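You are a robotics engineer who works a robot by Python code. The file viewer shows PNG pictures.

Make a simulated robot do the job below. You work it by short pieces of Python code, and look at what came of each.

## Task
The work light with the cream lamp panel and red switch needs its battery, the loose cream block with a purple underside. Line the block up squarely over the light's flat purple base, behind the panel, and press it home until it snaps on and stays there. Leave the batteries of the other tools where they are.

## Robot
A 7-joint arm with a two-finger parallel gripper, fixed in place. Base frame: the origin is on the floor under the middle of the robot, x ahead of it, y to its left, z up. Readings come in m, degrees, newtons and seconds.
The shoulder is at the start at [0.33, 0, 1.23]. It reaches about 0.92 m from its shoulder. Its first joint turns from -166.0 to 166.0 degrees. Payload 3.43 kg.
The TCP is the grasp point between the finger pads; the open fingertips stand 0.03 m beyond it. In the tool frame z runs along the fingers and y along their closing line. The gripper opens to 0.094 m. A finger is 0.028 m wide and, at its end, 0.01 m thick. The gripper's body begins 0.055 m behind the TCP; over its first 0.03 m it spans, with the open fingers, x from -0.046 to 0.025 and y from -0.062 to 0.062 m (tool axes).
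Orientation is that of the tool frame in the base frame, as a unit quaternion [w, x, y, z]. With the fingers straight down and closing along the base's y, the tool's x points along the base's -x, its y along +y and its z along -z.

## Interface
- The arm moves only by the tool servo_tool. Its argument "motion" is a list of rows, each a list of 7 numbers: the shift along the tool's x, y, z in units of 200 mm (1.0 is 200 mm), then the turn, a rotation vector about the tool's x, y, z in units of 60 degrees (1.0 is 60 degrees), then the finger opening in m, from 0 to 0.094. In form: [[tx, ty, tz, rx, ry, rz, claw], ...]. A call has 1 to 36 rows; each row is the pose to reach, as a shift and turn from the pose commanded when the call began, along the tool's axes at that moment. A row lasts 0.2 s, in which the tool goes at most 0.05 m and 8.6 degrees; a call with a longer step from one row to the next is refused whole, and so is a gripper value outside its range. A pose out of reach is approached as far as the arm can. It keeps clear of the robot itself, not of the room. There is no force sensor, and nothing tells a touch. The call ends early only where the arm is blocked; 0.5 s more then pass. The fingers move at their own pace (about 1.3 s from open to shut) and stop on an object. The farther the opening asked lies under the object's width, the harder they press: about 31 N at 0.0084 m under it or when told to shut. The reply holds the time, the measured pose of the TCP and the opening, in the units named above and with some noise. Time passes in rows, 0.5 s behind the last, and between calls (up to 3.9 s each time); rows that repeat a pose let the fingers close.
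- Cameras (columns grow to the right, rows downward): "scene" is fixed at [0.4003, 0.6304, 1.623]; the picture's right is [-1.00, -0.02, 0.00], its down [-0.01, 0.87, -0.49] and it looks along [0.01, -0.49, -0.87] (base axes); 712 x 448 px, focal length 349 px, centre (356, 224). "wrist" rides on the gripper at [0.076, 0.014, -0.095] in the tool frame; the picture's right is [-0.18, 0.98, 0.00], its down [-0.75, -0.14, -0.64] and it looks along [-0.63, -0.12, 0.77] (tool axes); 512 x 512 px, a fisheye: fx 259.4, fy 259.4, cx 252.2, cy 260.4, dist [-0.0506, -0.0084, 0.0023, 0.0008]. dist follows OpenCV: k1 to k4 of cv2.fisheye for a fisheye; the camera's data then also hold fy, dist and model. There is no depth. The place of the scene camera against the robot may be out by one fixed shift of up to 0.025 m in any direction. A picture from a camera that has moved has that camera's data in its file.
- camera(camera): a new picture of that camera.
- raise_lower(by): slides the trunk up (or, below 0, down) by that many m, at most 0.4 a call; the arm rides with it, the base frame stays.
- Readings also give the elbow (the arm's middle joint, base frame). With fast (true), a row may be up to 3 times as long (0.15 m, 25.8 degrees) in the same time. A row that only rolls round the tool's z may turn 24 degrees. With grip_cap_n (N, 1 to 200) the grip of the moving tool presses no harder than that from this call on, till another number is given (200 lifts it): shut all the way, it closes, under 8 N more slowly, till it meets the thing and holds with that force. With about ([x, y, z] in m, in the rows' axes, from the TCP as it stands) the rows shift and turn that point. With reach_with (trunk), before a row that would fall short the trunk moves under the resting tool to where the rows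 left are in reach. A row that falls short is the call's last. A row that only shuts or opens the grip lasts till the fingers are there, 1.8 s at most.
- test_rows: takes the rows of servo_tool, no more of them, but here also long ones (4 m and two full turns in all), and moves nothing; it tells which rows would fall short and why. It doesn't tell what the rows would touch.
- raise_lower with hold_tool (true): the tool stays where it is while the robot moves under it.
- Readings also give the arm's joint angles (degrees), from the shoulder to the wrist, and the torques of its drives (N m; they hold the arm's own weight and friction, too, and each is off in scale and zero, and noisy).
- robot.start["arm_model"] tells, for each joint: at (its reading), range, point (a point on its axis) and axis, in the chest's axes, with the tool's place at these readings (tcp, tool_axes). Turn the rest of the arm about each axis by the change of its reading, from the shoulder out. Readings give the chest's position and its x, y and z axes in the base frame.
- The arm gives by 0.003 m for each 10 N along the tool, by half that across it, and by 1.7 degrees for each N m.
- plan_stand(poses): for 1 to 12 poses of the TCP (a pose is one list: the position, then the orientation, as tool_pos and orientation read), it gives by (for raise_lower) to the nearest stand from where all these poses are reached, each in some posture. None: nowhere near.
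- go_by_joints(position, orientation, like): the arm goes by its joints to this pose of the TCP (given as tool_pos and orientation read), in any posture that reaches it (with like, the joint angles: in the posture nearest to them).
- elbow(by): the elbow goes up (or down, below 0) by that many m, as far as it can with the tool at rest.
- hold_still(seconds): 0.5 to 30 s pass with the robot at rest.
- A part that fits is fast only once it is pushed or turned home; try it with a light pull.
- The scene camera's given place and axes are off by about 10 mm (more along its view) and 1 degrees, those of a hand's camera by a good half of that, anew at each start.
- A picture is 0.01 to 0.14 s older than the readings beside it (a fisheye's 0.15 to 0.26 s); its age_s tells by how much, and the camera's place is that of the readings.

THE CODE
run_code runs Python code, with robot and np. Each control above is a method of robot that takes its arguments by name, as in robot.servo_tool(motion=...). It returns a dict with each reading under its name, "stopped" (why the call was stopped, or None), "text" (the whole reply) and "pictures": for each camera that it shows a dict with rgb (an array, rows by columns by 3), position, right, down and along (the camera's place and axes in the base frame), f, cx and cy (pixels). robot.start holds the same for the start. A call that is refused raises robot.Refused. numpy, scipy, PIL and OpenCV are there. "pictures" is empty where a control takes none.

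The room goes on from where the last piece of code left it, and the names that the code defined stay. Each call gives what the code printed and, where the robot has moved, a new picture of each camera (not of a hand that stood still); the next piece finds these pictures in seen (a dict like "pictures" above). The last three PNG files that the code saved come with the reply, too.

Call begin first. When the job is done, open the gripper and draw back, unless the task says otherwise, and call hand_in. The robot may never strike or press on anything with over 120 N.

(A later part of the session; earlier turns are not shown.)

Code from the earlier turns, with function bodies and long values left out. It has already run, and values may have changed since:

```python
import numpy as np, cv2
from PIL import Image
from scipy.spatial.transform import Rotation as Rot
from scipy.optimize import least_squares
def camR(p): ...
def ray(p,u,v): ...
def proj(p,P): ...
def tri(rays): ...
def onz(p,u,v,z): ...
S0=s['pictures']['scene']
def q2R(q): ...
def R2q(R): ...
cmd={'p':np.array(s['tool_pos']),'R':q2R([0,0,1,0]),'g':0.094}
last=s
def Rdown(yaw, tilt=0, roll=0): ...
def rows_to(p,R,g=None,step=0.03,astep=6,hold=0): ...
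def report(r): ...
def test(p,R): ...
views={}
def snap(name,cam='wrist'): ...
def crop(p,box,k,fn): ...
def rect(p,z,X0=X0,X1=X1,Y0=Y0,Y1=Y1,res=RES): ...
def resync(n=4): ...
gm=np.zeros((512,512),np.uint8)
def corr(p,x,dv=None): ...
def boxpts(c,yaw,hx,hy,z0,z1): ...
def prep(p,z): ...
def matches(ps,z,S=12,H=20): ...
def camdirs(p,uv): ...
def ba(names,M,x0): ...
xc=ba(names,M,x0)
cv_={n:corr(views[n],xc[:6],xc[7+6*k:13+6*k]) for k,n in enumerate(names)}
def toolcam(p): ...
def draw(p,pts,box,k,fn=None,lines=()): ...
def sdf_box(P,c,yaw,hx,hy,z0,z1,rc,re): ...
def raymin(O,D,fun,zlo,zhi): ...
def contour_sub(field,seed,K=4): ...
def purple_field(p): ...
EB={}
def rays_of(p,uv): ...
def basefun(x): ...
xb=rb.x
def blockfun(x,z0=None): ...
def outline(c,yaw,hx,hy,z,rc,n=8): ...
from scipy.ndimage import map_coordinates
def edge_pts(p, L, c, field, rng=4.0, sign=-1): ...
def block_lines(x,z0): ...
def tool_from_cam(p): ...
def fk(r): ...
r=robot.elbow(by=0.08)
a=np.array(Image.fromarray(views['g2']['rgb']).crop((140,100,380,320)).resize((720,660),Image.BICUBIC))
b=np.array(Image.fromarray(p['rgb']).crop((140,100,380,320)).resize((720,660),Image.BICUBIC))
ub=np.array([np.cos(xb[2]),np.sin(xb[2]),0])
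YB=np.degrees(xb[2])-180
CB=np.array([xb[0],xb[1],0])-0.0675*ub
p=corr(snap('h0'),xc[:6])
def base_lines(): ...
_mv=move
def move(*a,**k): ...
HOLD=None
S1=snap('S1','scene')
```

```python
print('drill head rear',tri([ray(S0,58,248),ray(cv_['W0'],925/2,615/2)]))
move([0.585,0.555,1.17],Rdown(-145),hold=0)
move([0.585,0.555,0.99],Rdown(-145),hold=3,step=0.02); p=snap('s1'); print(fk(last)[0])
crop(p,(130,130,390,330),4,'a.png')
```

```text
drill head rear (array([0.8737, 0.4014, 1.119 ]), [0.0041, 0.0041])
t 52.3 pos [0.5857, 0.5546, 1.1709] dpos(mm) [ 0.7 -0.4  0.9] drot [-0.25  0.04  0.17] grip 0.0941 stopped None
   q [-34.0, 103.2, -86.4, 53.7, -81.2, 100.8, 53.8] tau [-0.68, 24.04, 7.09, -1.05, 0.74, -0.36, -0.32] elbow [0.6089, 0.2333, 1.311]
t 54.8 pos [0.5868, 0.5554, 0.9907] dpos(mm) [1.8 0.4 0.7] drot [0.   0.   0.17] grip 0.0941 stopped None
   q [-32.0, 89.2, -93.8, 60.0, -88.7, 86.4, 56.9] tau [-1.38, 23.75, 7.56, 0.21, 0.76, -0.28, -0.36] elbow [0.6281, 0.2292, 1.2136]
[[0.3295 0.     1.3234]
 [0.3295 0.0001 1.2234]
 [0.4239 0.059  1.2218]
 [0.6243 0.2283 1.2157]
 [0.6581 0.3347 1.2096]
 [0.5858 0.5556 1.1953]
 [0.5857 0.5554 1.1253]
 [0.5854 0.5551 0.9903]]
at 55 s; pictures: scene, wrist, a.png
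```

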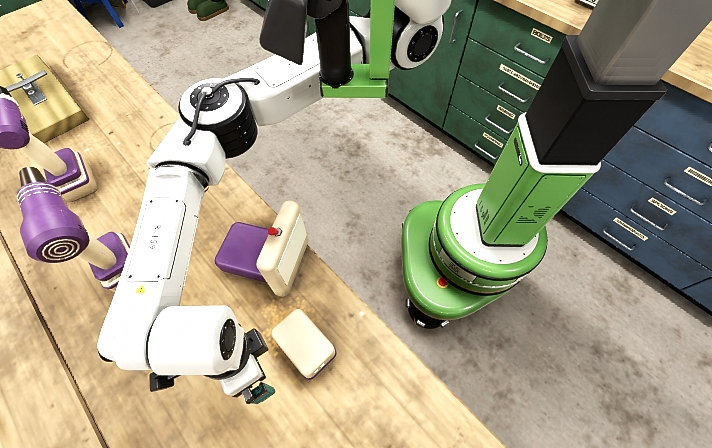

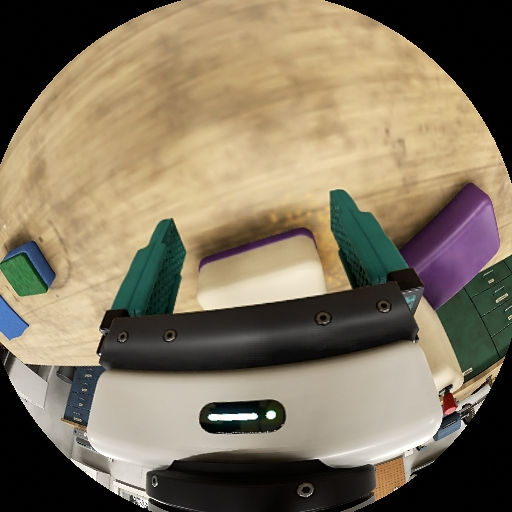

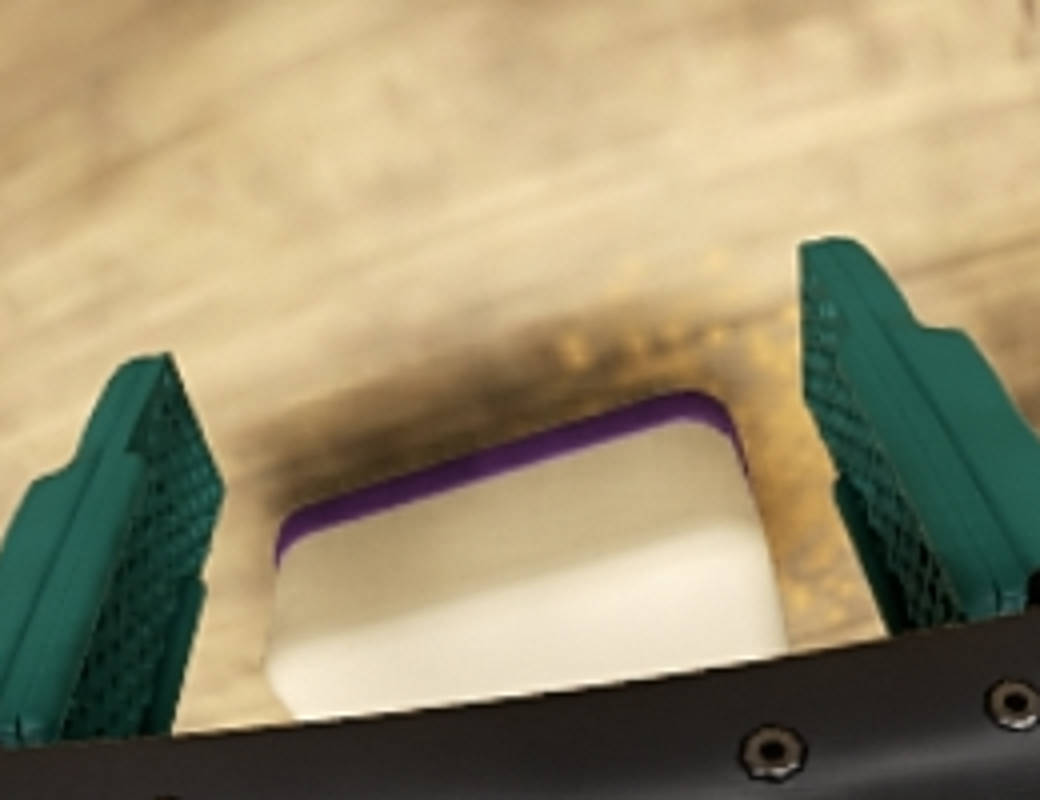

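```python
move([0.585,0.535,0.975],Rdown(-160,-12),hold=3,step=0.02); p=snap('s2'); crop(p,(130,130,390,330),4,'a.png')
move([0.585,0.555,1.03],Rdown(-145),hold=0,quiet=True)
move([0.53,0.53,1.04],Rdown(-135),hold=3); p=snap('s3')
move([0.50,0.52,1.08],Rdown(-90),hold=3); p=snap('s4')
move([0.45,0.568,1.02],Rdown(-45),hold=3); p=snap('s5')
r=robot.elbow(by=0.08); print(r['elbow'])
move([0.45,0.568,0.985],Rdown(-45),hold=3); p=snap('s6'); crop(p,(130,130,390,330),4,'b.png')
move([0.5091,0.5091,0.995],Rdown(-45),hold=3); p=snap('s7')
```

```text
t 56.4 pos [0.5865, 0.536, 0.9769] dpos(mm) [1.5 1.  1.9] drot [0.14 0.04 0.14] grip 0.0941 stopped None
   q [-30.4, 85.3, -92.1, 55.4, -81.7, 90.5, 65.4] tau [-1.29, 24.34, 7.72, -0.01, 0.96, -0.22, -0.38] elbow [0.6321, 0.2215, 1.1919]
t 58.9 pos [0.5325, 0.529, 1.042] dpos(mm) [ 2.5 -1.   2. ] drot [-0.19  0.17  0.03] grip 0.0941 stopped None
   q [-29.5, 93.3, -90.4, 73.6, -86.5, 90.6, 58.0] tau [-1.54, 21.9, 8.85, -1.36, 0.89, -0.22, -0.37] elbow [0.6345, 0.2145, 1.2414]
t 61.2 pos [0.501, 0.5196, 1.0801] dpos(mm) [ 1.  -0.4  0.1] drot [-0.16 -0.    0.16] grip 0.0941 stopped None
   q [-30.1, 96.2, -87.6, 78.1, -84.4, 93.7, 18.3] tau [-1.61, 21.29, 9.56, -1.04, 0.82, -0.14, -0.23] elbow [0.6289, 0.2183, 1.2616]
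t 62.9 pos [0.4724, 0.5484, 1.0454] dpos(mm) [ 22.4 -19.6  25.4] drot [  0.09   0.21 -17.83] grip 0.0941 stopped stopped in row 7: the arm was blocked (arm near the robot's body); the commanded pose is now the measured one
   q [-35.9, 90.3, -85.2, 73.9, -91.0, 94.6, -7.4] tau [-2.03, 22.73, 8.94, 0.3, 0.9, -0.15, -0.31] elbow [0.6102, 0.2488, 1.2253]
Traceback (most recent call last):
  File "code23", line 6, in <module>
    move([0.45,0.568,1.02],Rdown(-45),hold=3); p=snap('s5')
    ~~~~^^^^^^^^^^^^^^^^^^^^^^^^^^^^^^^^^^^^^
  File "code21", line 4, in move
    r=_mv(*a,**k)
  File "code9", line 21, in move
    if r['stopped'] or err>tol: raise RuntimeError(r['text'])
                                ^^^^^^^^^^^^^^^^^^^^^^^^^^^^^
RuntimeError: clock: 62.9
tool_pos: [0.4724, 0.5484, 1.0454]
orientation: [-0.002, 0.521, 0.853, 0.0]
grip_width: 0.0941
joint angles: [-35.9, 90.3, -85.2, 73.9, -91.0, 94.6, -7.4]
joint torques: [-2.03, 22.73, 8.94, 0.3, 0.9, -0.15, -0.31]
elbow: [0.6102, 0.2488, 1.2253]
joints allow a turn about the tool's z of: [180.0, -130.0]
trunk travel left (down, up): [-0.417, 0.193]
chest position: [0.3299, 0.0012, 1.2187]
chest axes: [[1.0, 0.0001, -0.0002], [-0.0001, 1.0, -0.0003], [0.0002, 0.0003, 1.0]]
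stopped in row 7: the arm was blocked (arm near the robot's body); the commanded pose is now the measured one
at 63 s; pictures: scene, wrist, a.png
```

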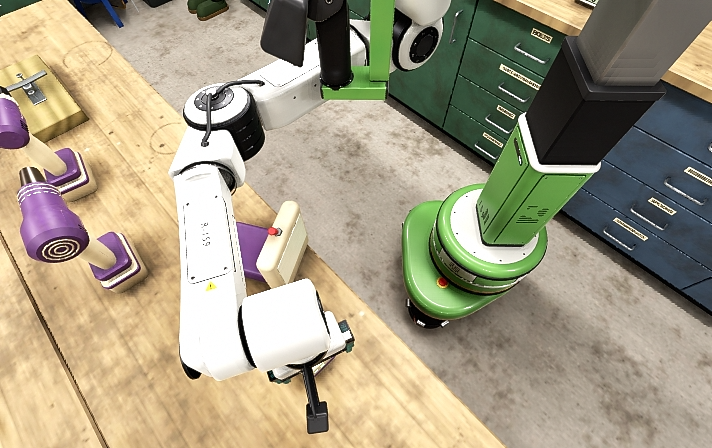

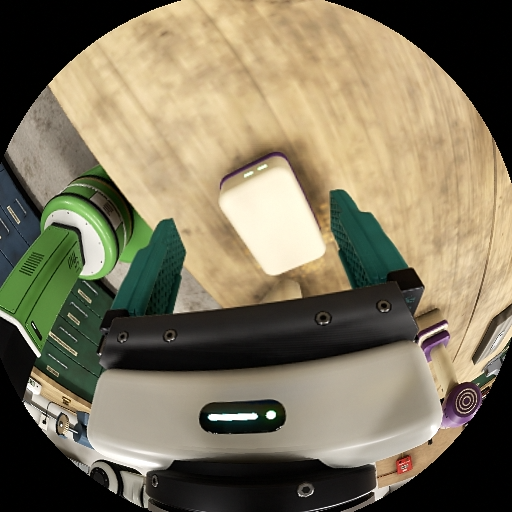

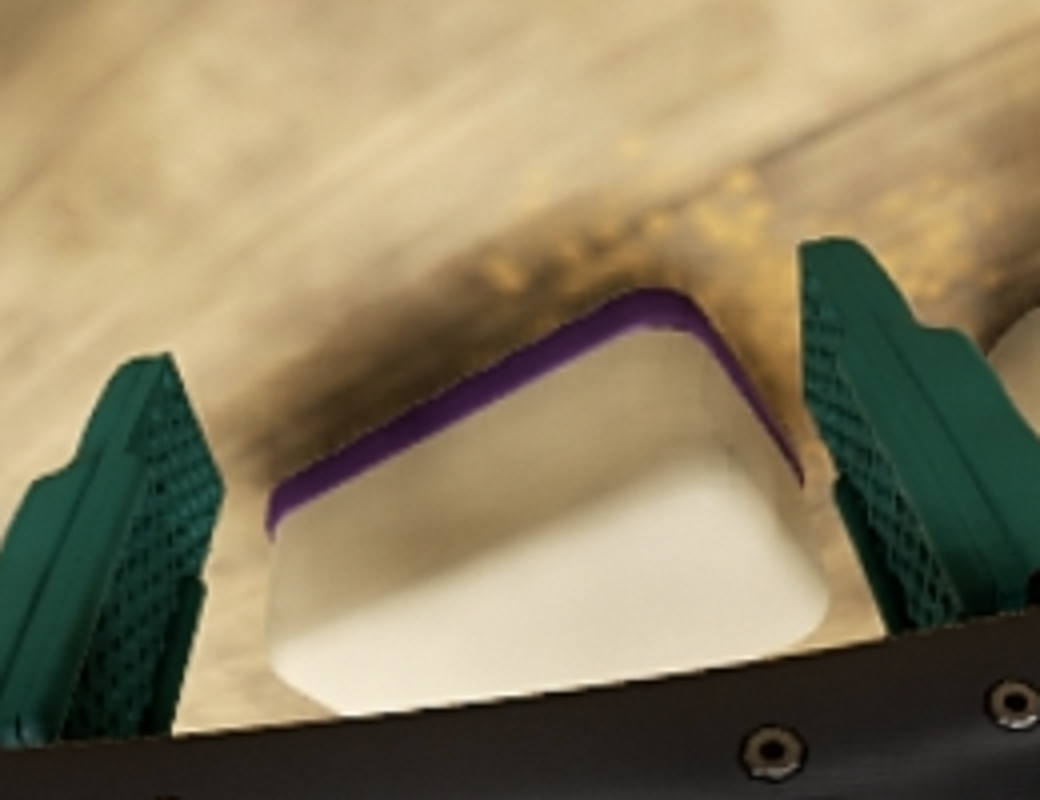

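```python
r=robot.hold_still(seconds=0.5); last=r
p=snap('s5'); t,R=tool_from_cam(corr(p,xc[:6])); print(t,r['tool_pos'])
cmd['p']=(t+np.array(r['tool_pos']))/2; cmd['R']=q2R(r['orientation'])
move([0.5091,0.5091,1.04],Rdown(-45),hold=3); p=snap('s6')
r=robot.elbow(by=0.06); print(r['elbow'])
move([0.5091,0.5091,0.995],Rdown(-45),hold=3); p=snap('s7')
names2=['v1','v2','v3','v5','v6','v7','v8','v10','v11','v12','v13','g0','s1','s2','s3','s4','s5','s6','s7']
x0=np.zeros(7+6*len(names2));x0[:7]=xc[:7]
ps=[cv_[n] if n in cv_ else corr(views[n],xc[:6]) for n in names2]
M=matches(ps,xc[6],S=4); xc2=ba(names2,M,x0)
print((xc2[7:].reshape(-1,6)*1000).round(1))
cw={n:corr(views[n],xc2[:6],xc2[7+6*k:13+6*k]) for k,n in enumerate(names2)}
```

```text
[0.472  0.5469 1.0461] [0.4717, 0.5479, 1.0462]
t 64.7 pos [0.5083, 0.51, 1.0402] dpos(mm) [-0.8  0.9  0.2] drot [-0.26 -0.02 -0.03] grip 0.0941 stopped None
   q [-28.2, 89.9, -85.6, 80.5, -90.7, 94.5, -26.4] tau [-1.89, 21.96, 9.27, -0.18, 0.87, -0.14, -0.27] elbow [0.6411, 0.2083, 1.2219]
[0.635, 0.2058, 1.2795]
t 66.9 pos [0.511, 0.5107, 0.9953] dpos(mm) [1.9 1.6 0.3] drot [ 0.11 -0.04 -0.03] grip 0.0941 stopped None
   q [-28.8, 96.1, -101.9, 80.8, -82.0, 79.2, -26.8] tau [-0.93, 21.5, 9.23, -0.98, 0.83, -0.2, -0.26] elbow [0.6365, 0.212, 1.2589]
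n 6335 median err mm 0.13704526441180961 cam [-1.7366  3.5505 -8.1147] [0.3844 0.6021 0.5059] z 0.8986913559011539 sd [0.3518 0.9987 1.2208 0.5776 1.1866 1.3377 1.5838]
[[-0.4 -0.3  0.1 -1.4  0.7 -0.7]
 [ 0.6 -0.   0.2 -2.2 -0.5 -1.7]
 [ 0.2  0.2  1.  -1.  -1.6  7.1]
 [-0.3 -0.4 -0.1 -0.8  0.9  0.7]
 [ 0.5  0.9 -0.7 -0.3 -1.4  1.2]
 [ 0.   0.1 -0.5 -1.5 -0.5  0.4]
 [-0.2 -0.5 -0.6 -1.  -0.6  1.6]
 [ 0.2 -0.5 -1.   0.7 -2.6 -1.2]
 [-0.5 -0.1  0.1 -1.5  0.4  0.9]
 [ 0.2  0.5  0.5  0.2 -0.8 -2.8]
 [-0.3 -0.5  0.7  0.2  0.6 -0.9]
 [ 0.2  0.2 -0.9 -1.   1.6 -1.1]
 [-0.4 -0.1  0.7 -1.2  0.1  0.2]
 [ 0.3  0.4  0.8 -1.1 -0.2 -0.1]
 [ 0.5 -0.2  0.9  0.4 -0.4 -1.2]
 [-0.4 -0.5 -0.4 -0.9  0.2 -0.3]
 [-0.6  1.2 -0.5 -0.2  0.3 -1.1]
 [-0.2 -0.  -0.2 -1.2 -0.2 -0.9]
 [ 0.5 -0.2 -0.2 -0.7  1.7 -0.4]]
at 67 s; pictures: scene, wrist
```

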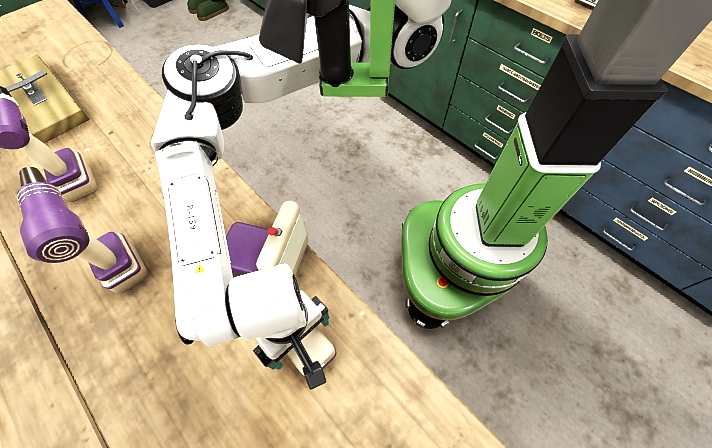

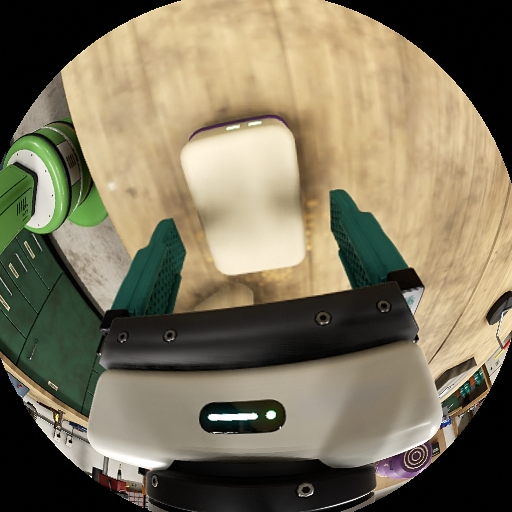

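```python
ZB=xc2[6]
vs=['s1','s2','s3','s4','s5','s6','s7']
xk=np.array([0.509,0.5075,np.radians(-45),0.0543,0.0356,0.951,0.0128,0.0078])
for it in range(3):
    O=[];D=[];VN=[];EK={}
    for n in vs:
        p=cw[n]; L=outline(xk[:2],xk[2],xk[3]-0.001,xk[4]-0.001,xk[5]-0.003,xk[6])
        t=np.gradient(L,axis=0); nr=np.c_[t[:,1],-t[:,0]]; nr/=np.linalg.norm(nr,axis=1)[:,None]
        facing=((p['position'][:2]-L[:,:2])*nr).sum(1)
        e=edge_pts(p,L,[*xk[:2],xk[5]],p['rgb'][...,2].astype(float),rng=5 if it==0 else 3)
        k=(facing<0.0)&np.isfinite(e[:,0])&(e[:,2]>12); e=e[k]
        e=np.array([u for u in e if 0<u[0]<511 and 0<u[1]<511 and gm[int(u[1]),int(u[0])]>0])
        if len(e)==0: continue
        EK[n]=e; o,d=rays_of(p,e[:,:2]); O.append(o);D.append(d);VN+=[n]*len(o)
    O=np.vstack(O);D=np.vstack(D);VN=np.array(VN)
    rk=least_squares(lambda x: np.r_[raymin(O,D,blockfun(x),0.91,0.97)[0],(x[7]-0.007)*0.5],xk,loss='soft_l1',f_scale=0.0003,x_scale=0.001); xk=rk.x
print(xk,np.degrees(xk[2]))
Oo=[];Do=[];Oi=[];Di=[]
for n in vs:
    p=cw[n]; f=purple_field(p); cc=proj(p,[*xk[:2],0.93])[0]
    m=np.zeros((512,512),np.uint8); cv2.fillConvexPoly(m,cv2.convexHull(proj(p,boxpts(xk[:2],np.degrees(xk[2]),0.064,0.046,0.895,0.925)).astype(np.int32)),1)
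    f=np.where(m>0,f,-30); 
    if f.max()<15: continue
    sd=np.unravel_index(np.argmax(f),f.shape)[::-1]; c=contour_sub(f,np.array(sd)+0.5)
    t=np.roll(c,-1,0)-np.roll(c,1,0); nr=np.c_[-t[:,1],t[:,0]]; nr/=np.linalg.norm(nr,axis=1)[:,None]+1e-9
    sg=np.sign(map_coordinates(f,(c-nr)[:,::-1].T,order=1)-map_coordinates(f,(c+nr)[:,::-1].T,order=1)); nr*=sg[:,None]
    rad=(c-cc)/np.linalg.norm(c-cc,axis=1)[:,None]; dd=(nr*rad).sum(1)
    o,d=rays_of(p,c); Oo.append(o[dd>0.4]);Do.append(d[dd>0.4]);Oi.append(o[dd<-0.4]);Di.append(d[dd<-0.4]); print(n,(dd>0.4).sum(),(dd<-0.4).sum())
Oo,Do,Oi,Di=map(np.vstack,(Oo,Do,Oi,Di))
def fb(x):
    hx,hy,z0,z1,rc,inset=x
    e1=raymin(Oo,Do,lambda P:sdf_box(P,xk[:2],xk[2],hx,hy,z0,z1,rc,0.0005),0.88,0.94)[0]
    P=Oi+Di*((z1-Oi[:,2])/Di[:,2])[:,None]
    e2=sdf_box(P,xk[:2],xk[2],hx-inset,hy-inset,0.8,1.0,rc-inset,0.0)
    return np.r_[e1,e2]
r=least_squares(fb,[0.057,0.038,0.905,0.914,0.014,0.001],loss='soft_l1',f_scale=0.0003,x_scale=0.001); xband=r.x; print(xband,np.median(np.abs(r.fun)))
def full_lines(c,yaw,dz=0):
    return [(outline(c,yaw,xband[0],xband[1],xband[2]+dz,xband[4]),(0,0,255)),(outline(c,yaw,xband[0],xband[1],xband[3]+dz,xband[4]),(0,255,255)),(outline(c,yaw,xk[3],xk[4],xk[5]-0.007+dz,xk[6]),(255,0,0))]
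draw(cw['s2'],[],(180,185,350,320),6,'a.png',full_lines(xk[:2],xk[2]))
draw(cw['s1'],[],(180,205,350,320),6,'b.png',full_lines(xk[:2],xk[2]))
draw(cw['s7'],[],(165,100,325,290),5,'c.png',full_lines(xk[:2],xk[2]))
```

```text
[ 0.5088  0.5072 -0.789   0.0544  0.0356  0.9506  0.0127  0.0071] -45.20518712604871
s1 64 57
s2 72 64
s3 57 55
s5 38 35
s7 50 48
[0.0559 0.0373 0.9041 0.9139 0.0133 0.0009] 0.00013098148393984622
at 67 s; pictures: a.png, b.png, c.png
```

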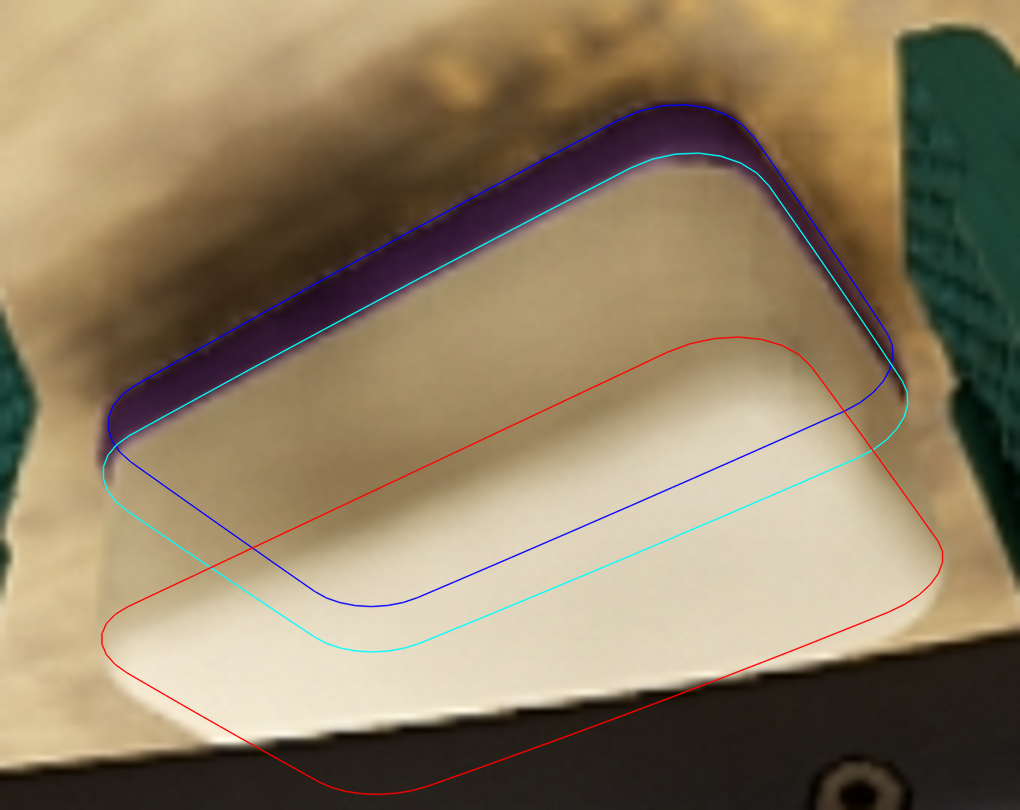

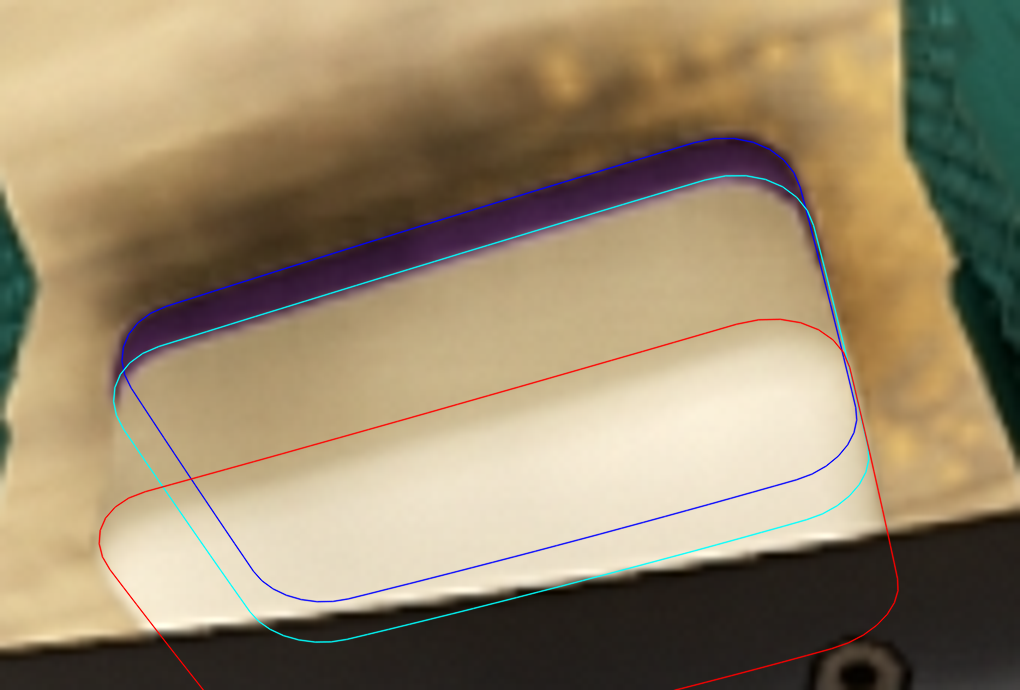

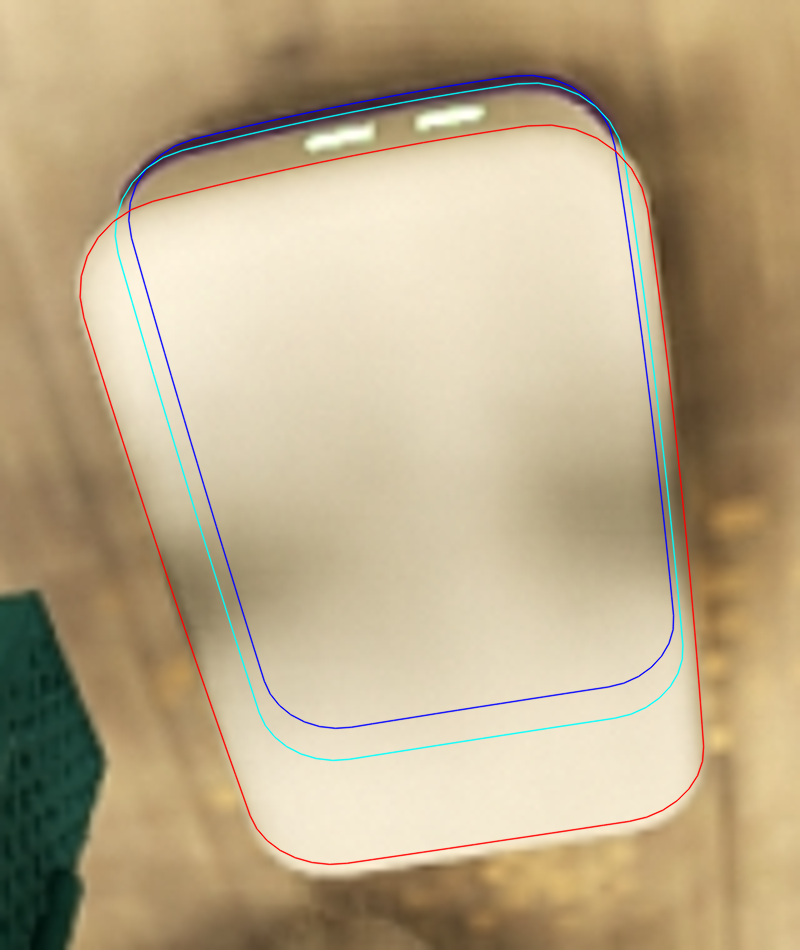

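```python
xc=xc2
camT=np.mean([q2R(views[n]['orientation']).T@(corr(views[n],xc[:6])['position']-np.array(views[n]['tool_pos'])) for n in names2],0)
camRT=Rot.from_matrix([q2R(views[n]['orientation']).T@camR(corr(views[n],xc[:6])) for n in names2]).mean().as_matrix()
print(camT)
offs=[]
for n,c in [('s6',[0.5091,0.5091,1.04]),('s7',[0.5091,0.5091,0.995])]:
    t,R=tool_from_cam(cw[n]); offs.append(t-c); print(n,(t-c)*1000,Rot.from_matrix(R@Rdown(-45).T).as_rotvec(degrees=True))
cmd['p']=cmd['p']+np.mean(offs,0)
move([xk[0],xk[1],0.98],Rdown(np.degrees(xk[2])),hold=0,step=0.01,quiet=True)
move([xk[0],xk[1],0.953],hold=2,step=0.01)
p=corr(snap('k1'),xc[:6]); print(tool_from_cam(p)[0])
move(g=0.082,hold=1)
move(g=0.0,hold=6)
p=corr(snap('k2'),xc[:6]); print(tool_from_cam(p)[0])
draw(p,[],(130,100,390,330),4,'a.png',full_lines(xk[:2],xk[2]))
```

```text
[ 0.079   0.0129 -0.1025]
s6 [-0.5595  0.6403  0.3311] [-0.2747  0.0867  0.0602]
s7 [-0.0482  1.064   0.8828] [ 0.0404 -0.0215 -0.0457]
t 68.9 pos [0.5086, 0.5056, 0.952] dpos(mm) [-0.2 -1.6 -1. ] drot [ 0.11 -0.04  0.18] grip 0.0941 stopped None
   q [-28.9, 92.7, -104.5, 80.8, -85.0, 76.0, -26.2] tau [-1.87, 21.35, 9.24, -1.08, 0.75, -0.3, -0.27] elbow [0.6381, 0.2121, 1.2354]
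[0.5094 0.5068 0.9533]
t 70.1 pos [0.5088, 0.5057, 0.9516] dpos(mm) [-0.  -1.5 -1.4] drot [ 0.11 -0.04  0.18] grip 0.0821 stopped None
   q [-28.9, 92.6, -104.5, 80.8, -85.0, 76.0, -26.3] tau [-1.45, 21.14, 8.75, -0.26, 0.74, -0.21, -0.26] elbow [0.642, 0.211, 1.2349]
t 72.3 pos [0.5093, 0.5064, 0.9521] dpos(mm) [ 0.5 -0.8 -0.9] drot [0.04 0.11 0.18] grip 0.072 stopped None
   q [-28.9, 92.6, -104.5, 80.6, -84.8, 76.1, -26.5] tau [-0.82, 21.62, 9.04, -0.55, 0.61, -0.54, -0.17] elbow [0.642, 0.211, 1.2349]
[0.5099 0.5065 0.9532]
at 72 s; pictures: scene, wrist, a.png
```

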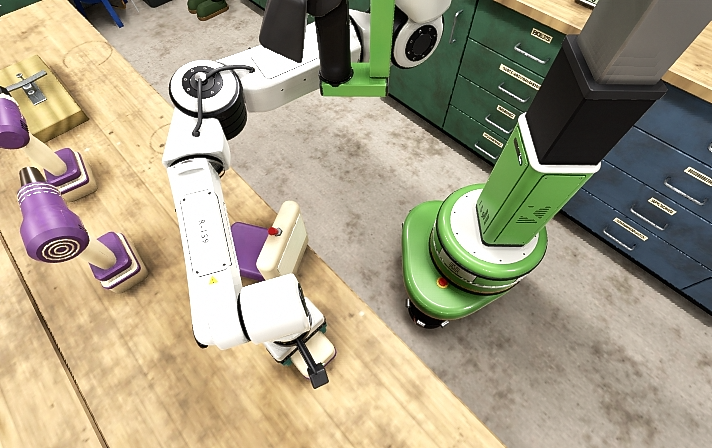

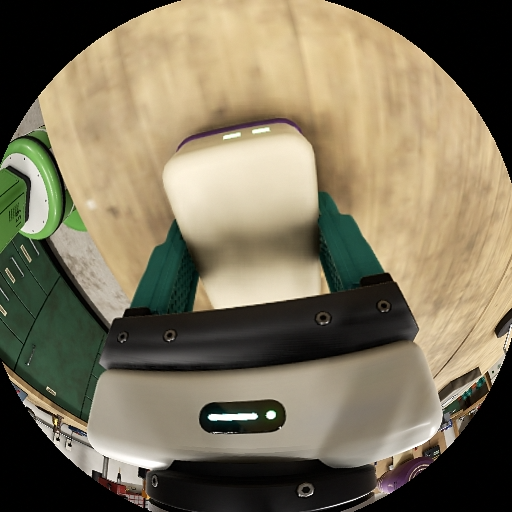

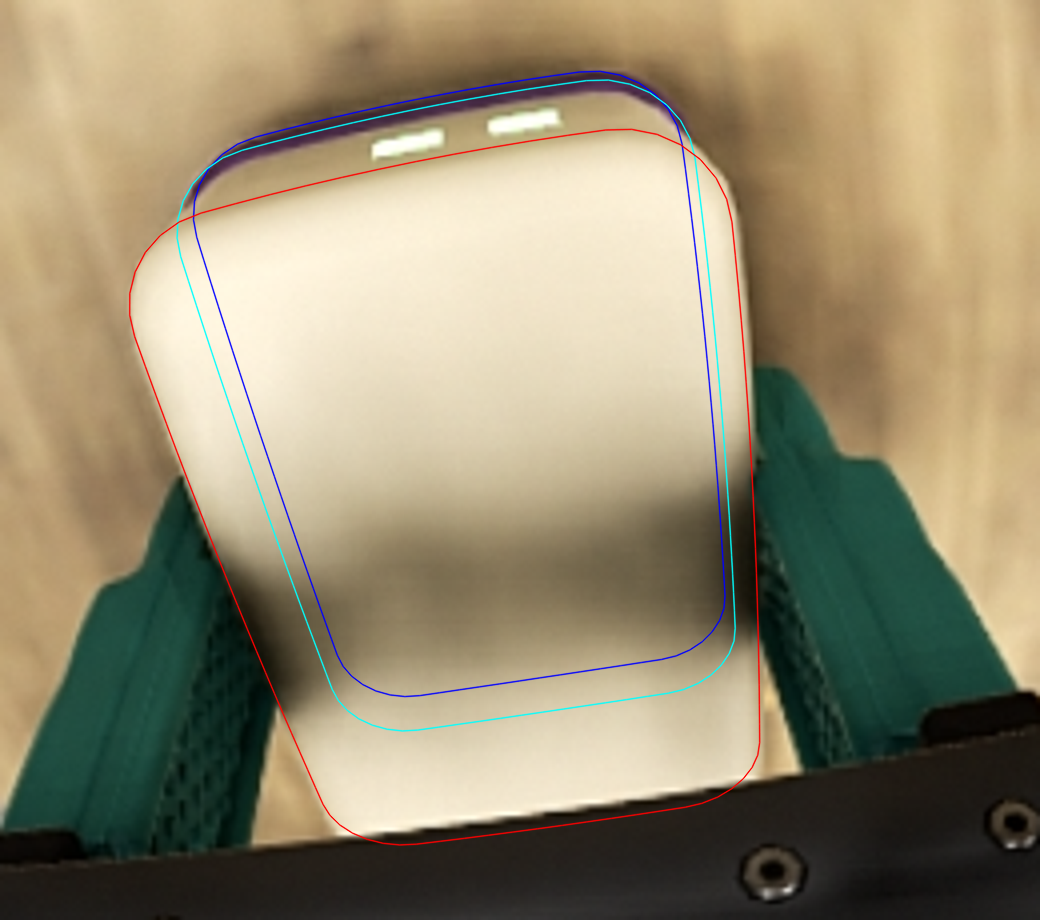

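```python
HOLD=(0.069,0.0735)
def leds(p):
    g=p['rgb'].astype(float); out=[]
    sub=g[110:160,205:290]; w=np.clip(sub[...,2]-np.percentile(sub[...,2],50),0,None)
    f=(sub[...,1]>=sub[...,0]-3)&(sub[...,1]>225)
    f=cv2.morphologyEx(f.astype(np.uint8),cv2.MORPH_OPEN,np.ones((2,2)))
    n,lab,st,ce=cv2.connectedComponentsWithStats(f)
    return [(np.round(ce[i]+[205,110],2).tolist(),int(st[i,4])) for i in range(1,n) if st[i,4]>15]
print(leds(views['k2']))
P0=cmd['p'].copy()
move(P0+[0,0,0.006],hold=2,step=0.003); print(leds(snap('k3')))
for i in range(3):
    move(P0+[0,0,0.016],hold=0,step=0.01,quiet=True); move(P0+[0,0,0.006],hold=0,step=0.01,quiet=True)
r=robot.hold_still(seconds=4); print(r['grip_width'],r['joint torques']); print(leds(snap('k4')))
Image.fromarray(np.hstack([np.array(Image.fromarray(views[n]['rgb']).crop((140,100,380,320)).resize((720,660),Image.BICUBIC)) for n in ('k2','k4')])).save('a.png')
```

```text
[([261.49, 131.04], 57), ([232.23, 136.53], 57)]
t 73.4 pos [0.509, 0.5066, 0.9572] dpos(mm) [ 0.2 -0.6 -1.8] drot [0.04 0.11 0.18] grip 0.0717 stopped None
   q [-28.8, 93.0, -104.2, 80.9, -84.6, 76.4, -26.3] tau [-0.87, 23.32, 10.7, -1.01, 0.96, -0.24, -0.37] elbow [0.6378, 0.2135, 1.2369]
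[([261.47, 131.16], 49), ([232.26, 136.45], 53)]
0.0717 [-1.13, 23.04, 10.35, -0.83, 1.0, -0.17, -0.3]
[([261.06, 131.18], 65), ([232.44, 136.56], 64)]
at 82 s; pictures: scene, wrist, a.png
```

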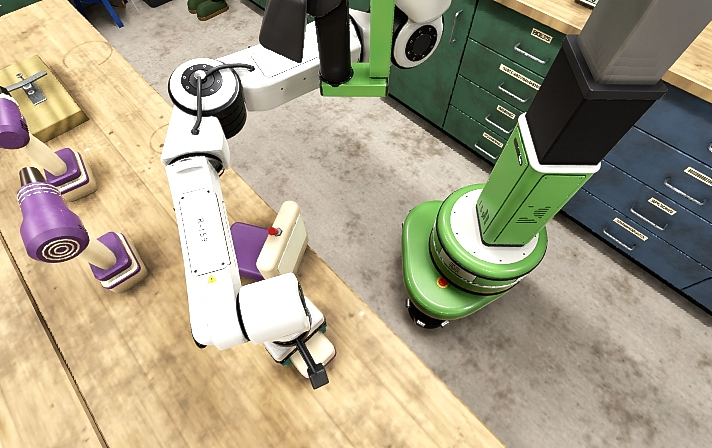

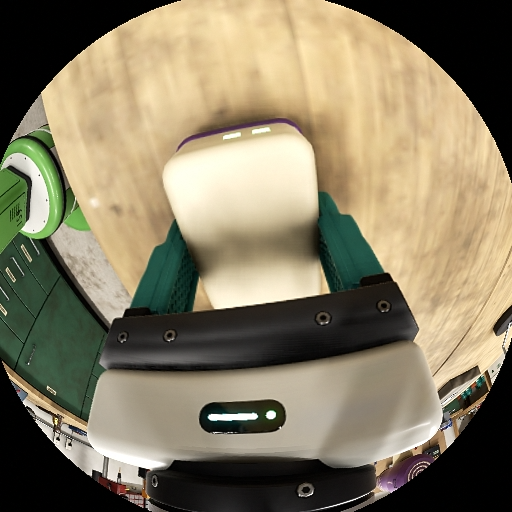

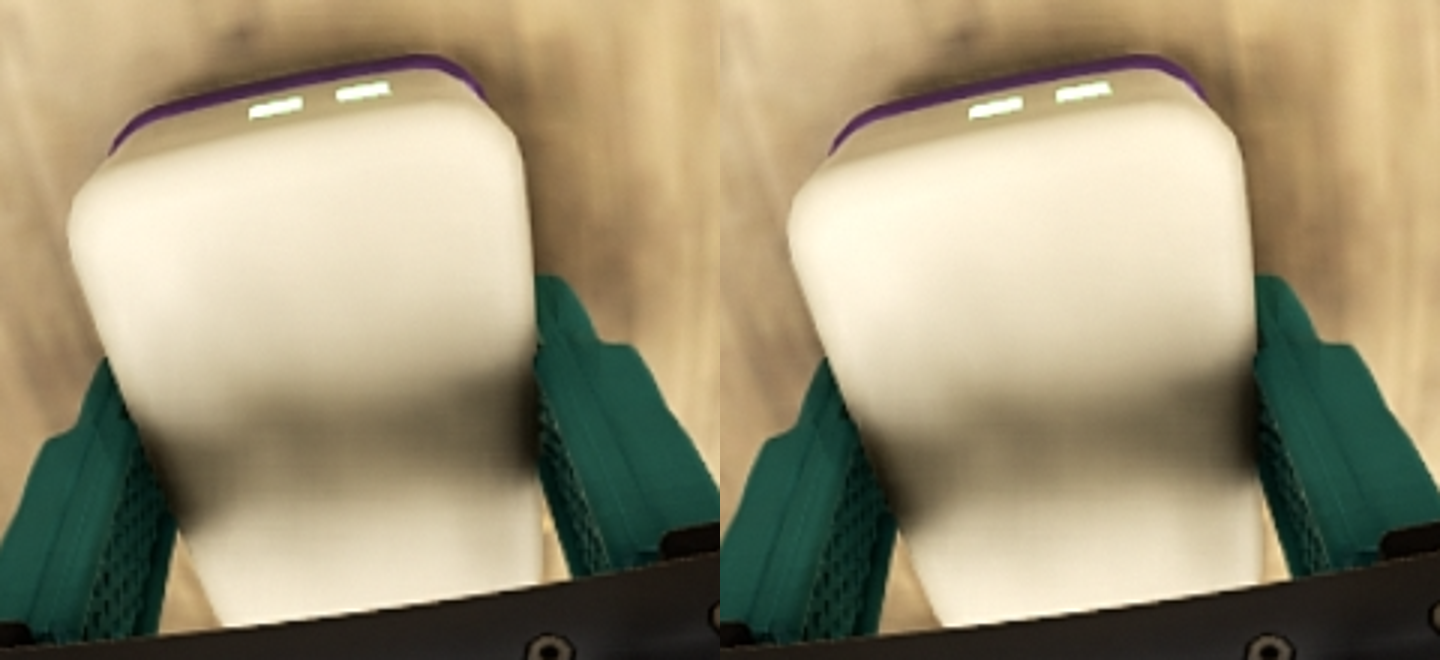

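```python
move([0.509,0.507,1.04],hold=0,step=0.008); print(leds(snap('c1')))
move([0.62,0.52,1.04],Rdown(-130),hold=0,step=0.008,astep=4); print(leds(snap('c2')))
move([0.675,0.44,1.04],Rdown(YB),hold=1,step=0.008,astep=4); print(leds(snap('c3')))
```

```text
t 84.6 pos [0.5098, 0.5064, 1.0398] dpos(mm) [ 0.8 -0.6 -0.2] drot [0.04 0.11 0.18] grip 0.0717 stopped None
   q [-27.8, 99.5, -99.2, 81.8, -79.2, 82.3, -26.9] tau [-0.98, 22.77, 10.53, -2.28, 1.2, -0.25, -0.35] elbow [0.6381, 0.2042, 1.2824]
[([261.04, 131.16], 68), ([232.36, 136.53], 66), ([224.96, 158.32], 25)]
t 89.6 pos [0.6209, 0.5195, 1.0392] dpos(mm) [ 0.9 -0.5 -0.8] drot [-0.01 -0.26  0.16] grip 0.0717 stopped None
   q [-25.8, 100.5, -104.5, 65.9, -74.5, 81.4, 39.0] tau [-1.5, 24.91, 9.25, -2.61, 1.09, -0.23, -0.17] elbow [0.6452, 0.1932, 1.2821]
[([261.9, 131.0], 80), ([232.75, 136.31], 71)]
t 93.3 pos [0.675, 0.4395, 1.0399] dpos(mm) [ 0.  -0.5 -0.1] drot [0.24 0.09 0.25] grip 0.0717 stopped None
   q [-13.0, 105.8, -109.1, 76.7, -69.6, 75.8, 97.9] tau [-0.88, 23.23, 9.98, -3.07, 0.91, -0.08, -0.3] elbow [0.6743, 0.1149, 1.313]
[([260.89, 131.3], 64), ([232.66, 136.47], 62)]
at 93 s; pictures: scene, wrist
```

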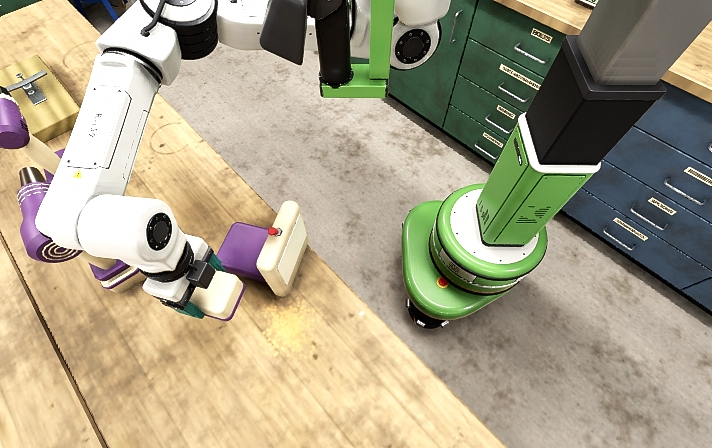

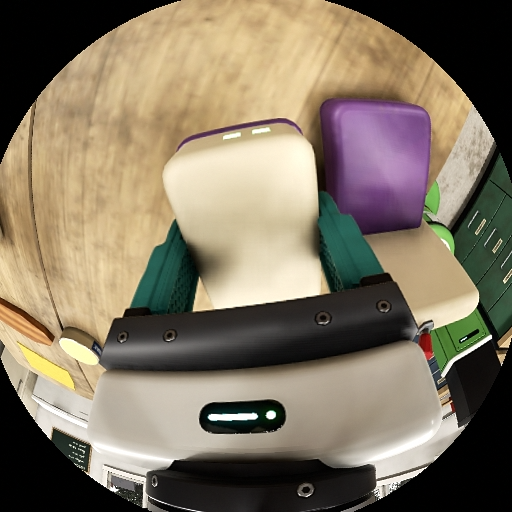

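```python
O=[];D=[];VN=[]
for n,uv in EB.items():
    if n not in cw: continue
    o,d=rays_of(cw[n],uv); P=o+d*((0.925-o[:,2])/d[:,2])[:,None]
    along=(P-np.array([0.575,0.325,0]))@ub
    k=along>(0.02 if n in('W0','v1','v5','v6','v7') else 0.085)
    O.append(o[k]);D.append(d[k]);VN+= [n]*k.sum()
for n in ['s1']:
    p=cw[n]; c=contour_sub(purple_field(p),proj(p,[0.68,0.30,0.93])[0]); o,d=rays_of(p,c); P=o+d*((0.925-o[:,2])/d[:,2])[:,None]
    k=(P-np.array([0.575,0.325,0]))@ub>0.085; O.append(o[k]);D.append(d[k]);VN+= [n]*k.sum()
O=np.vstack(O);D=np.vstack(D);VN=np.array(VN)
rb=least_squares(lambda x: raymin(O,D,basefun(x),0.88,0.96)[0],xb,loss='soft_l1',f_scale=0.0004,x_scale=0.001)
xb=rb.x; print(xb,np.degrees(xb[2]))
ub=np.array([np.cos(xb[2]),np.sin(xb[2]),0]); vb=np.array([-ub[1],ub[0],0]); YB=np.degrees(xb[2])-180
for n in ['v5','v6','v1']:
    o,d=rays_of(cw[n],EB[n]); P=o+d*((xb[4]-o[:,2])/d[:,2])[:,None]
    a=(P[:,:2]-xb[:2])@ub[:2]; b=(P[:,:2]-xb[:2])@vb[:2]; k=(a<-0.1)&(np.abs(b)<0.04)
    print(n,np.polyfit(b[k],a[k],1),k.sum())
# block in hand: use a virtual frame = tool at origin pointing down, yaw 0
def vcam(p):
    R=Rdown(0); q=dict(p); q['position']=R@camT+[0,0,0.953]; q['right'],q['down'],q['along']=(R@camRT).T; return q
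def inhand(n):
    p=vcam(views[n]); x=np.array([0,0,0,0.0])
    for it in range(2):
        L=outline(x[:2],x[2],xk[3]-0.001,xk[4]-0.001,xk[5]-0.003+x[3],xk[6])
        e=edge_pts(p,L,[*x[:2],xk[5]],p['rgb'][...,2].astype(float),rng=4)
        k=np.isfinite(e[:,0])&(e[:,2]>8)&(L[:,0]>-0.04)&((L[:,0]<-0.02)|(L[:,0]>0.025))&(e[:,1]<296)
        o,d=rays_of(p,e[k,:2])
        f=purple_field(p); f[:,300:]=np.minimum(f[:,300:],-1) if False else f[:,300:]
        m=np.zeros((512,512),np.uint8); m[110:160,170:305]=1; f=np.where(m>0,f,-30)
        sd=np.unravel_index(np.argmax(f),f.shape)[::-1]; c=contour_sub(f,np.array(sd)+0.5)
        t=np.roll(c,-1,0)-np.roll(c,1,0); nr=np.c_[-t[:,1],t[:,0]]; nr/=np.linalg.norm(nr,axis=1)[:,None]+1e-9
        sg=np.sign(map_coordinates(f,(c-nr)[:,::-1].T,order=1)-map_coordinates(f,(c+nr)[:,::-1].T,order=1)); nr*=sg[:,None]
        oi,di=rays_of(p,c[nr[:,1]>0.6])
        def ff(x):
            e1=raymin(o,d,lambda P:sdf_box(P,x[:2],x[2],xk[3],xk[4],ZB+x[3],xk[5]+x[3],xk[6],xk[7]),0.91,0.97)[0]
            P=oi+di*((xband[3]+x[3]-oi[:,2])/di[:,2])[:,None]
            return np.r_[e1,sdf_box(P,x[:2],x[2],xband[0]-xband[5],xband[1]-xband[5],0.8,1,xband[4]-xband[5],0)]
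        r=least_squares(ff,x,loss='soft_l1',f_scale=0.0003,x_scale=0.001); x=r.x
    print(n,'block in hand (mm, toward panel +x)',x[:2]*1000,'yaw',np.degrees(x[2]),'dz',x[3]*1000,np.median(np.abs(r.fun))); return x
for n in ['k2','k4','c2','c3']: xh=inhand(n)
CB=np.array([xb[0],xb[1],0])-0.0675*ub; print(CB)
move(CB+0.008*ub+[0,0,1.04],Rdown(YB),hold=3,step=0.008); p=corr(snap('c4'),xc[:6]); print(leds(p),tool_from_cam(p)[0])
draw(p,[],(130,80,390,330),4,'a.png',base_lines())
```

```text
[ 0.7026  0.3017 -0.2411  0.0549  0.9373  0.0166  0.0074] -13.815039072325847
v5 [ 0.0025 -0.1354] 28
v6 [ 0.0012 -0.1358] 34
v1 [ 0.0047 -0.1341] 30
k2 block in hand (mm, toward panel +x) [-0.5581  0.1506] yaw -0.07418144737104806 dz 0.0682920752712079 0.00011184178767494751
k4 block in hand (mm, toward panel +x) [-0.5451  0.1011] yaw -0.08400301938155683 dz -0.0645329926410663 0.0001048693837295972
c2 block in hand (mm, toward panel +x) [-0.2168  0.1665] yaw 0.1093078645009054 dz -1.1935253613797063 0.00010939823638072416
c3 block in hand (mm, toward panel +x) [-0.3881  0.2093] yaw 0.18361829727337559 dz -0.8036016319784888 9.415552078221451e-05
[0.6371 0.3178 0.    ]
t 97.1 pos [0.645, 0.3157, 1.0378] dpos(mm) [ 0.1 -0.2 -2.2] drot [ 0.13  0.1  -0.08] grip 0.0717 stopped None
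   q [6.0, 108.1, -104.0, 103.1, -74.8, 72.8, 106.4] tau [-1.65, 19.49, 9.82, -2.24, 1.03, -0.24, -0.33] elbow [0.688, -0.0021, 1.3306]
[([261.78, 130.96], 76), ([232.51, 136.49], 72), ([280.94, 149.98], 253)] [0.6455 0.3164 1.0393]
at 97 s; pictures: scene, wrist, a.png
```

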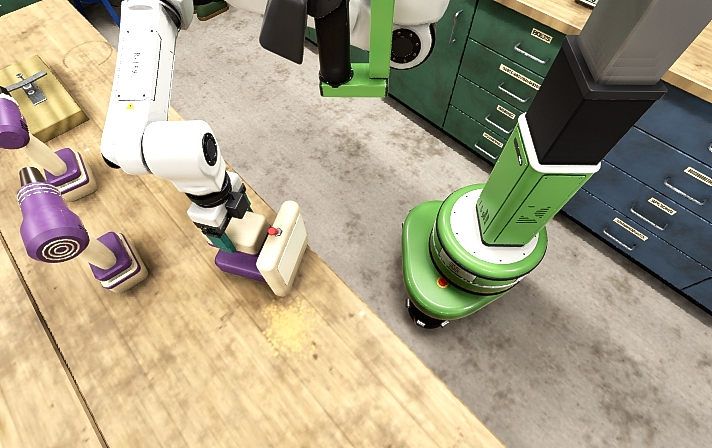

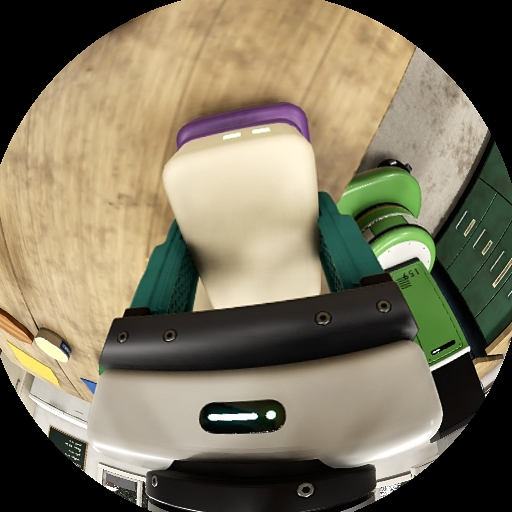

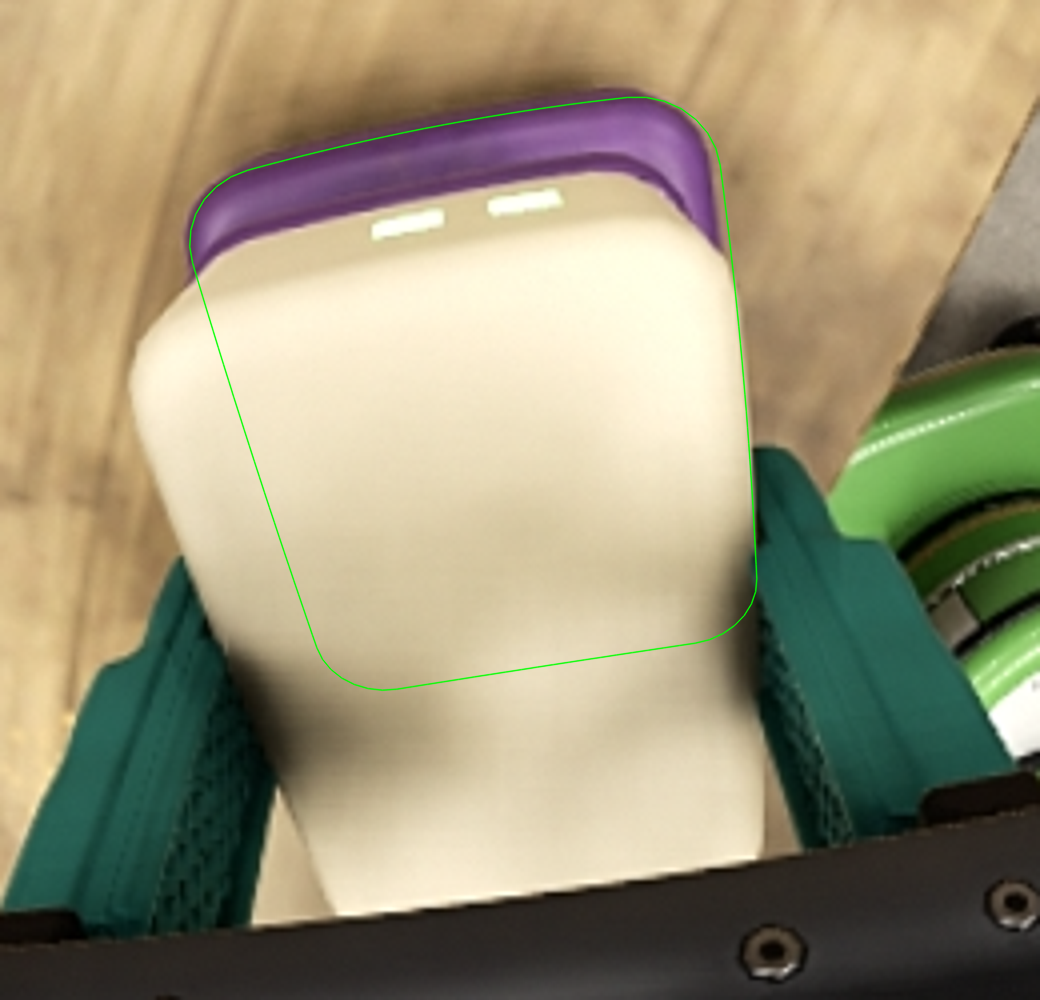

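```python
def base_in_view(n,free_z=False,zoff=0):
    p=corr(views[n],xc[:6]); t,R=tool_from_cam(p)
    f=purple_field(p)
    c=contour_sub(f,proj(p,np.array([xb[0],xb[1],0.935+zoff])-0.006*ub)[0])
    o,d=rays_of(p,c); e,P=raymin(o,d,basefun(xb),0.88,0.96)
    a=(P[:,:2]-xb[:2])@ub[:2]
    k=(np.abs(e)<0.003)&(a>-0.06); o=o[k];d=d[k]
    def ff(x):
        y=xb.copy(); y[:2]+=x[0]*ub[:2]+x[1]*vb[:2]; y[2]+=x[2]
        oo=o-[0,0,x[3]]
        return np.r_[raymin(oo,d,basefun(y),0.88,0.96)[0],x[3]*(0.01 if free_z else 3)]
    r=least_squares(ff,np.zeros(4),loss='soft_l1',f_scale=0.0003,x_scale=0.001); x=r.x
    cb=CB+x[0]*ub+x[1]*vb
    yawt=np.degrees(np.arctan2(R[1,0],R[0,0]))
    print(n,'pts',k.sum(),'base shift mm',(x[[0,1,3]]*1000).round(2),'dyaw',np.degrees(x[2]).round(2),'| tool rel base centre: back',round((t-cb)@ub*1000,2),'side',round((t-cb)@vb*1000,2),'yaw',round(yawt-np.degrees(xb[2]+x[2]),2),'z',t[2].round(4),'res',np.median(np.abs(r.fun)).round(5))
    return x
base_in_view('c4')
TP=CB-0.0005*ub
move(TP+[0,0,1.02],hold=0,step=0.006,quiet=True)
move(TP+[0,0,1.003],hold=3,step=0.005); p=corr(snap('d1'),xc[:6]); print(leds(p))
base_in_view('d1');base_in_view('d1',True)
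draw(p,[],(130,60,390,330),4,'a.png',base_lines())
crop(snap('S2','scene'),(170,160,330,320),6,'b.png')
```

```text
c4 pts 91 base shift mm [-0.4   1.47 -0.01] dyaw 0.09 | tool rel base centre: back 8.93 side -0.8 yaw -0.0 z 1.0393 res 0.00014
t 99.8 pos [0.6369, 0.3181, 1.0027] dpos(mm) [ 0.3  0.2 -0.3] drot [ 0.13  0.1  -0.08] grip 0.0717 stopped None
   q [4.2, 105.4, -107.1, 103.8, -78.3, 70.0, 109.0] tau [-0.84, 19.56, 9.96, -2.03, 1.0, -0.19, -0.31] elbow [0.6913, 0.0119, 1.3116]
[([261.68, 131.01], 74), ([232.68, 136.51], 78), ([255.93, 151.52], 1196)]
d1 pts 129 base shift mm [-0.21  0.25 -1.84] dyaw -0.02 | tool rel base centre: back -0.05 side -0.42 yaw -0.01 z 1.0017 res 0.00013
d1 pts 129 base shift mm [-0.22  0.24 -2.2 ] dyaw -0.01 | tool rel base centre: back -0.04 side -0.4 yaw -0.03 z 1.0017 res 0.00011
at 100 s; pictures: scene, wrist, a.png, b.png
```

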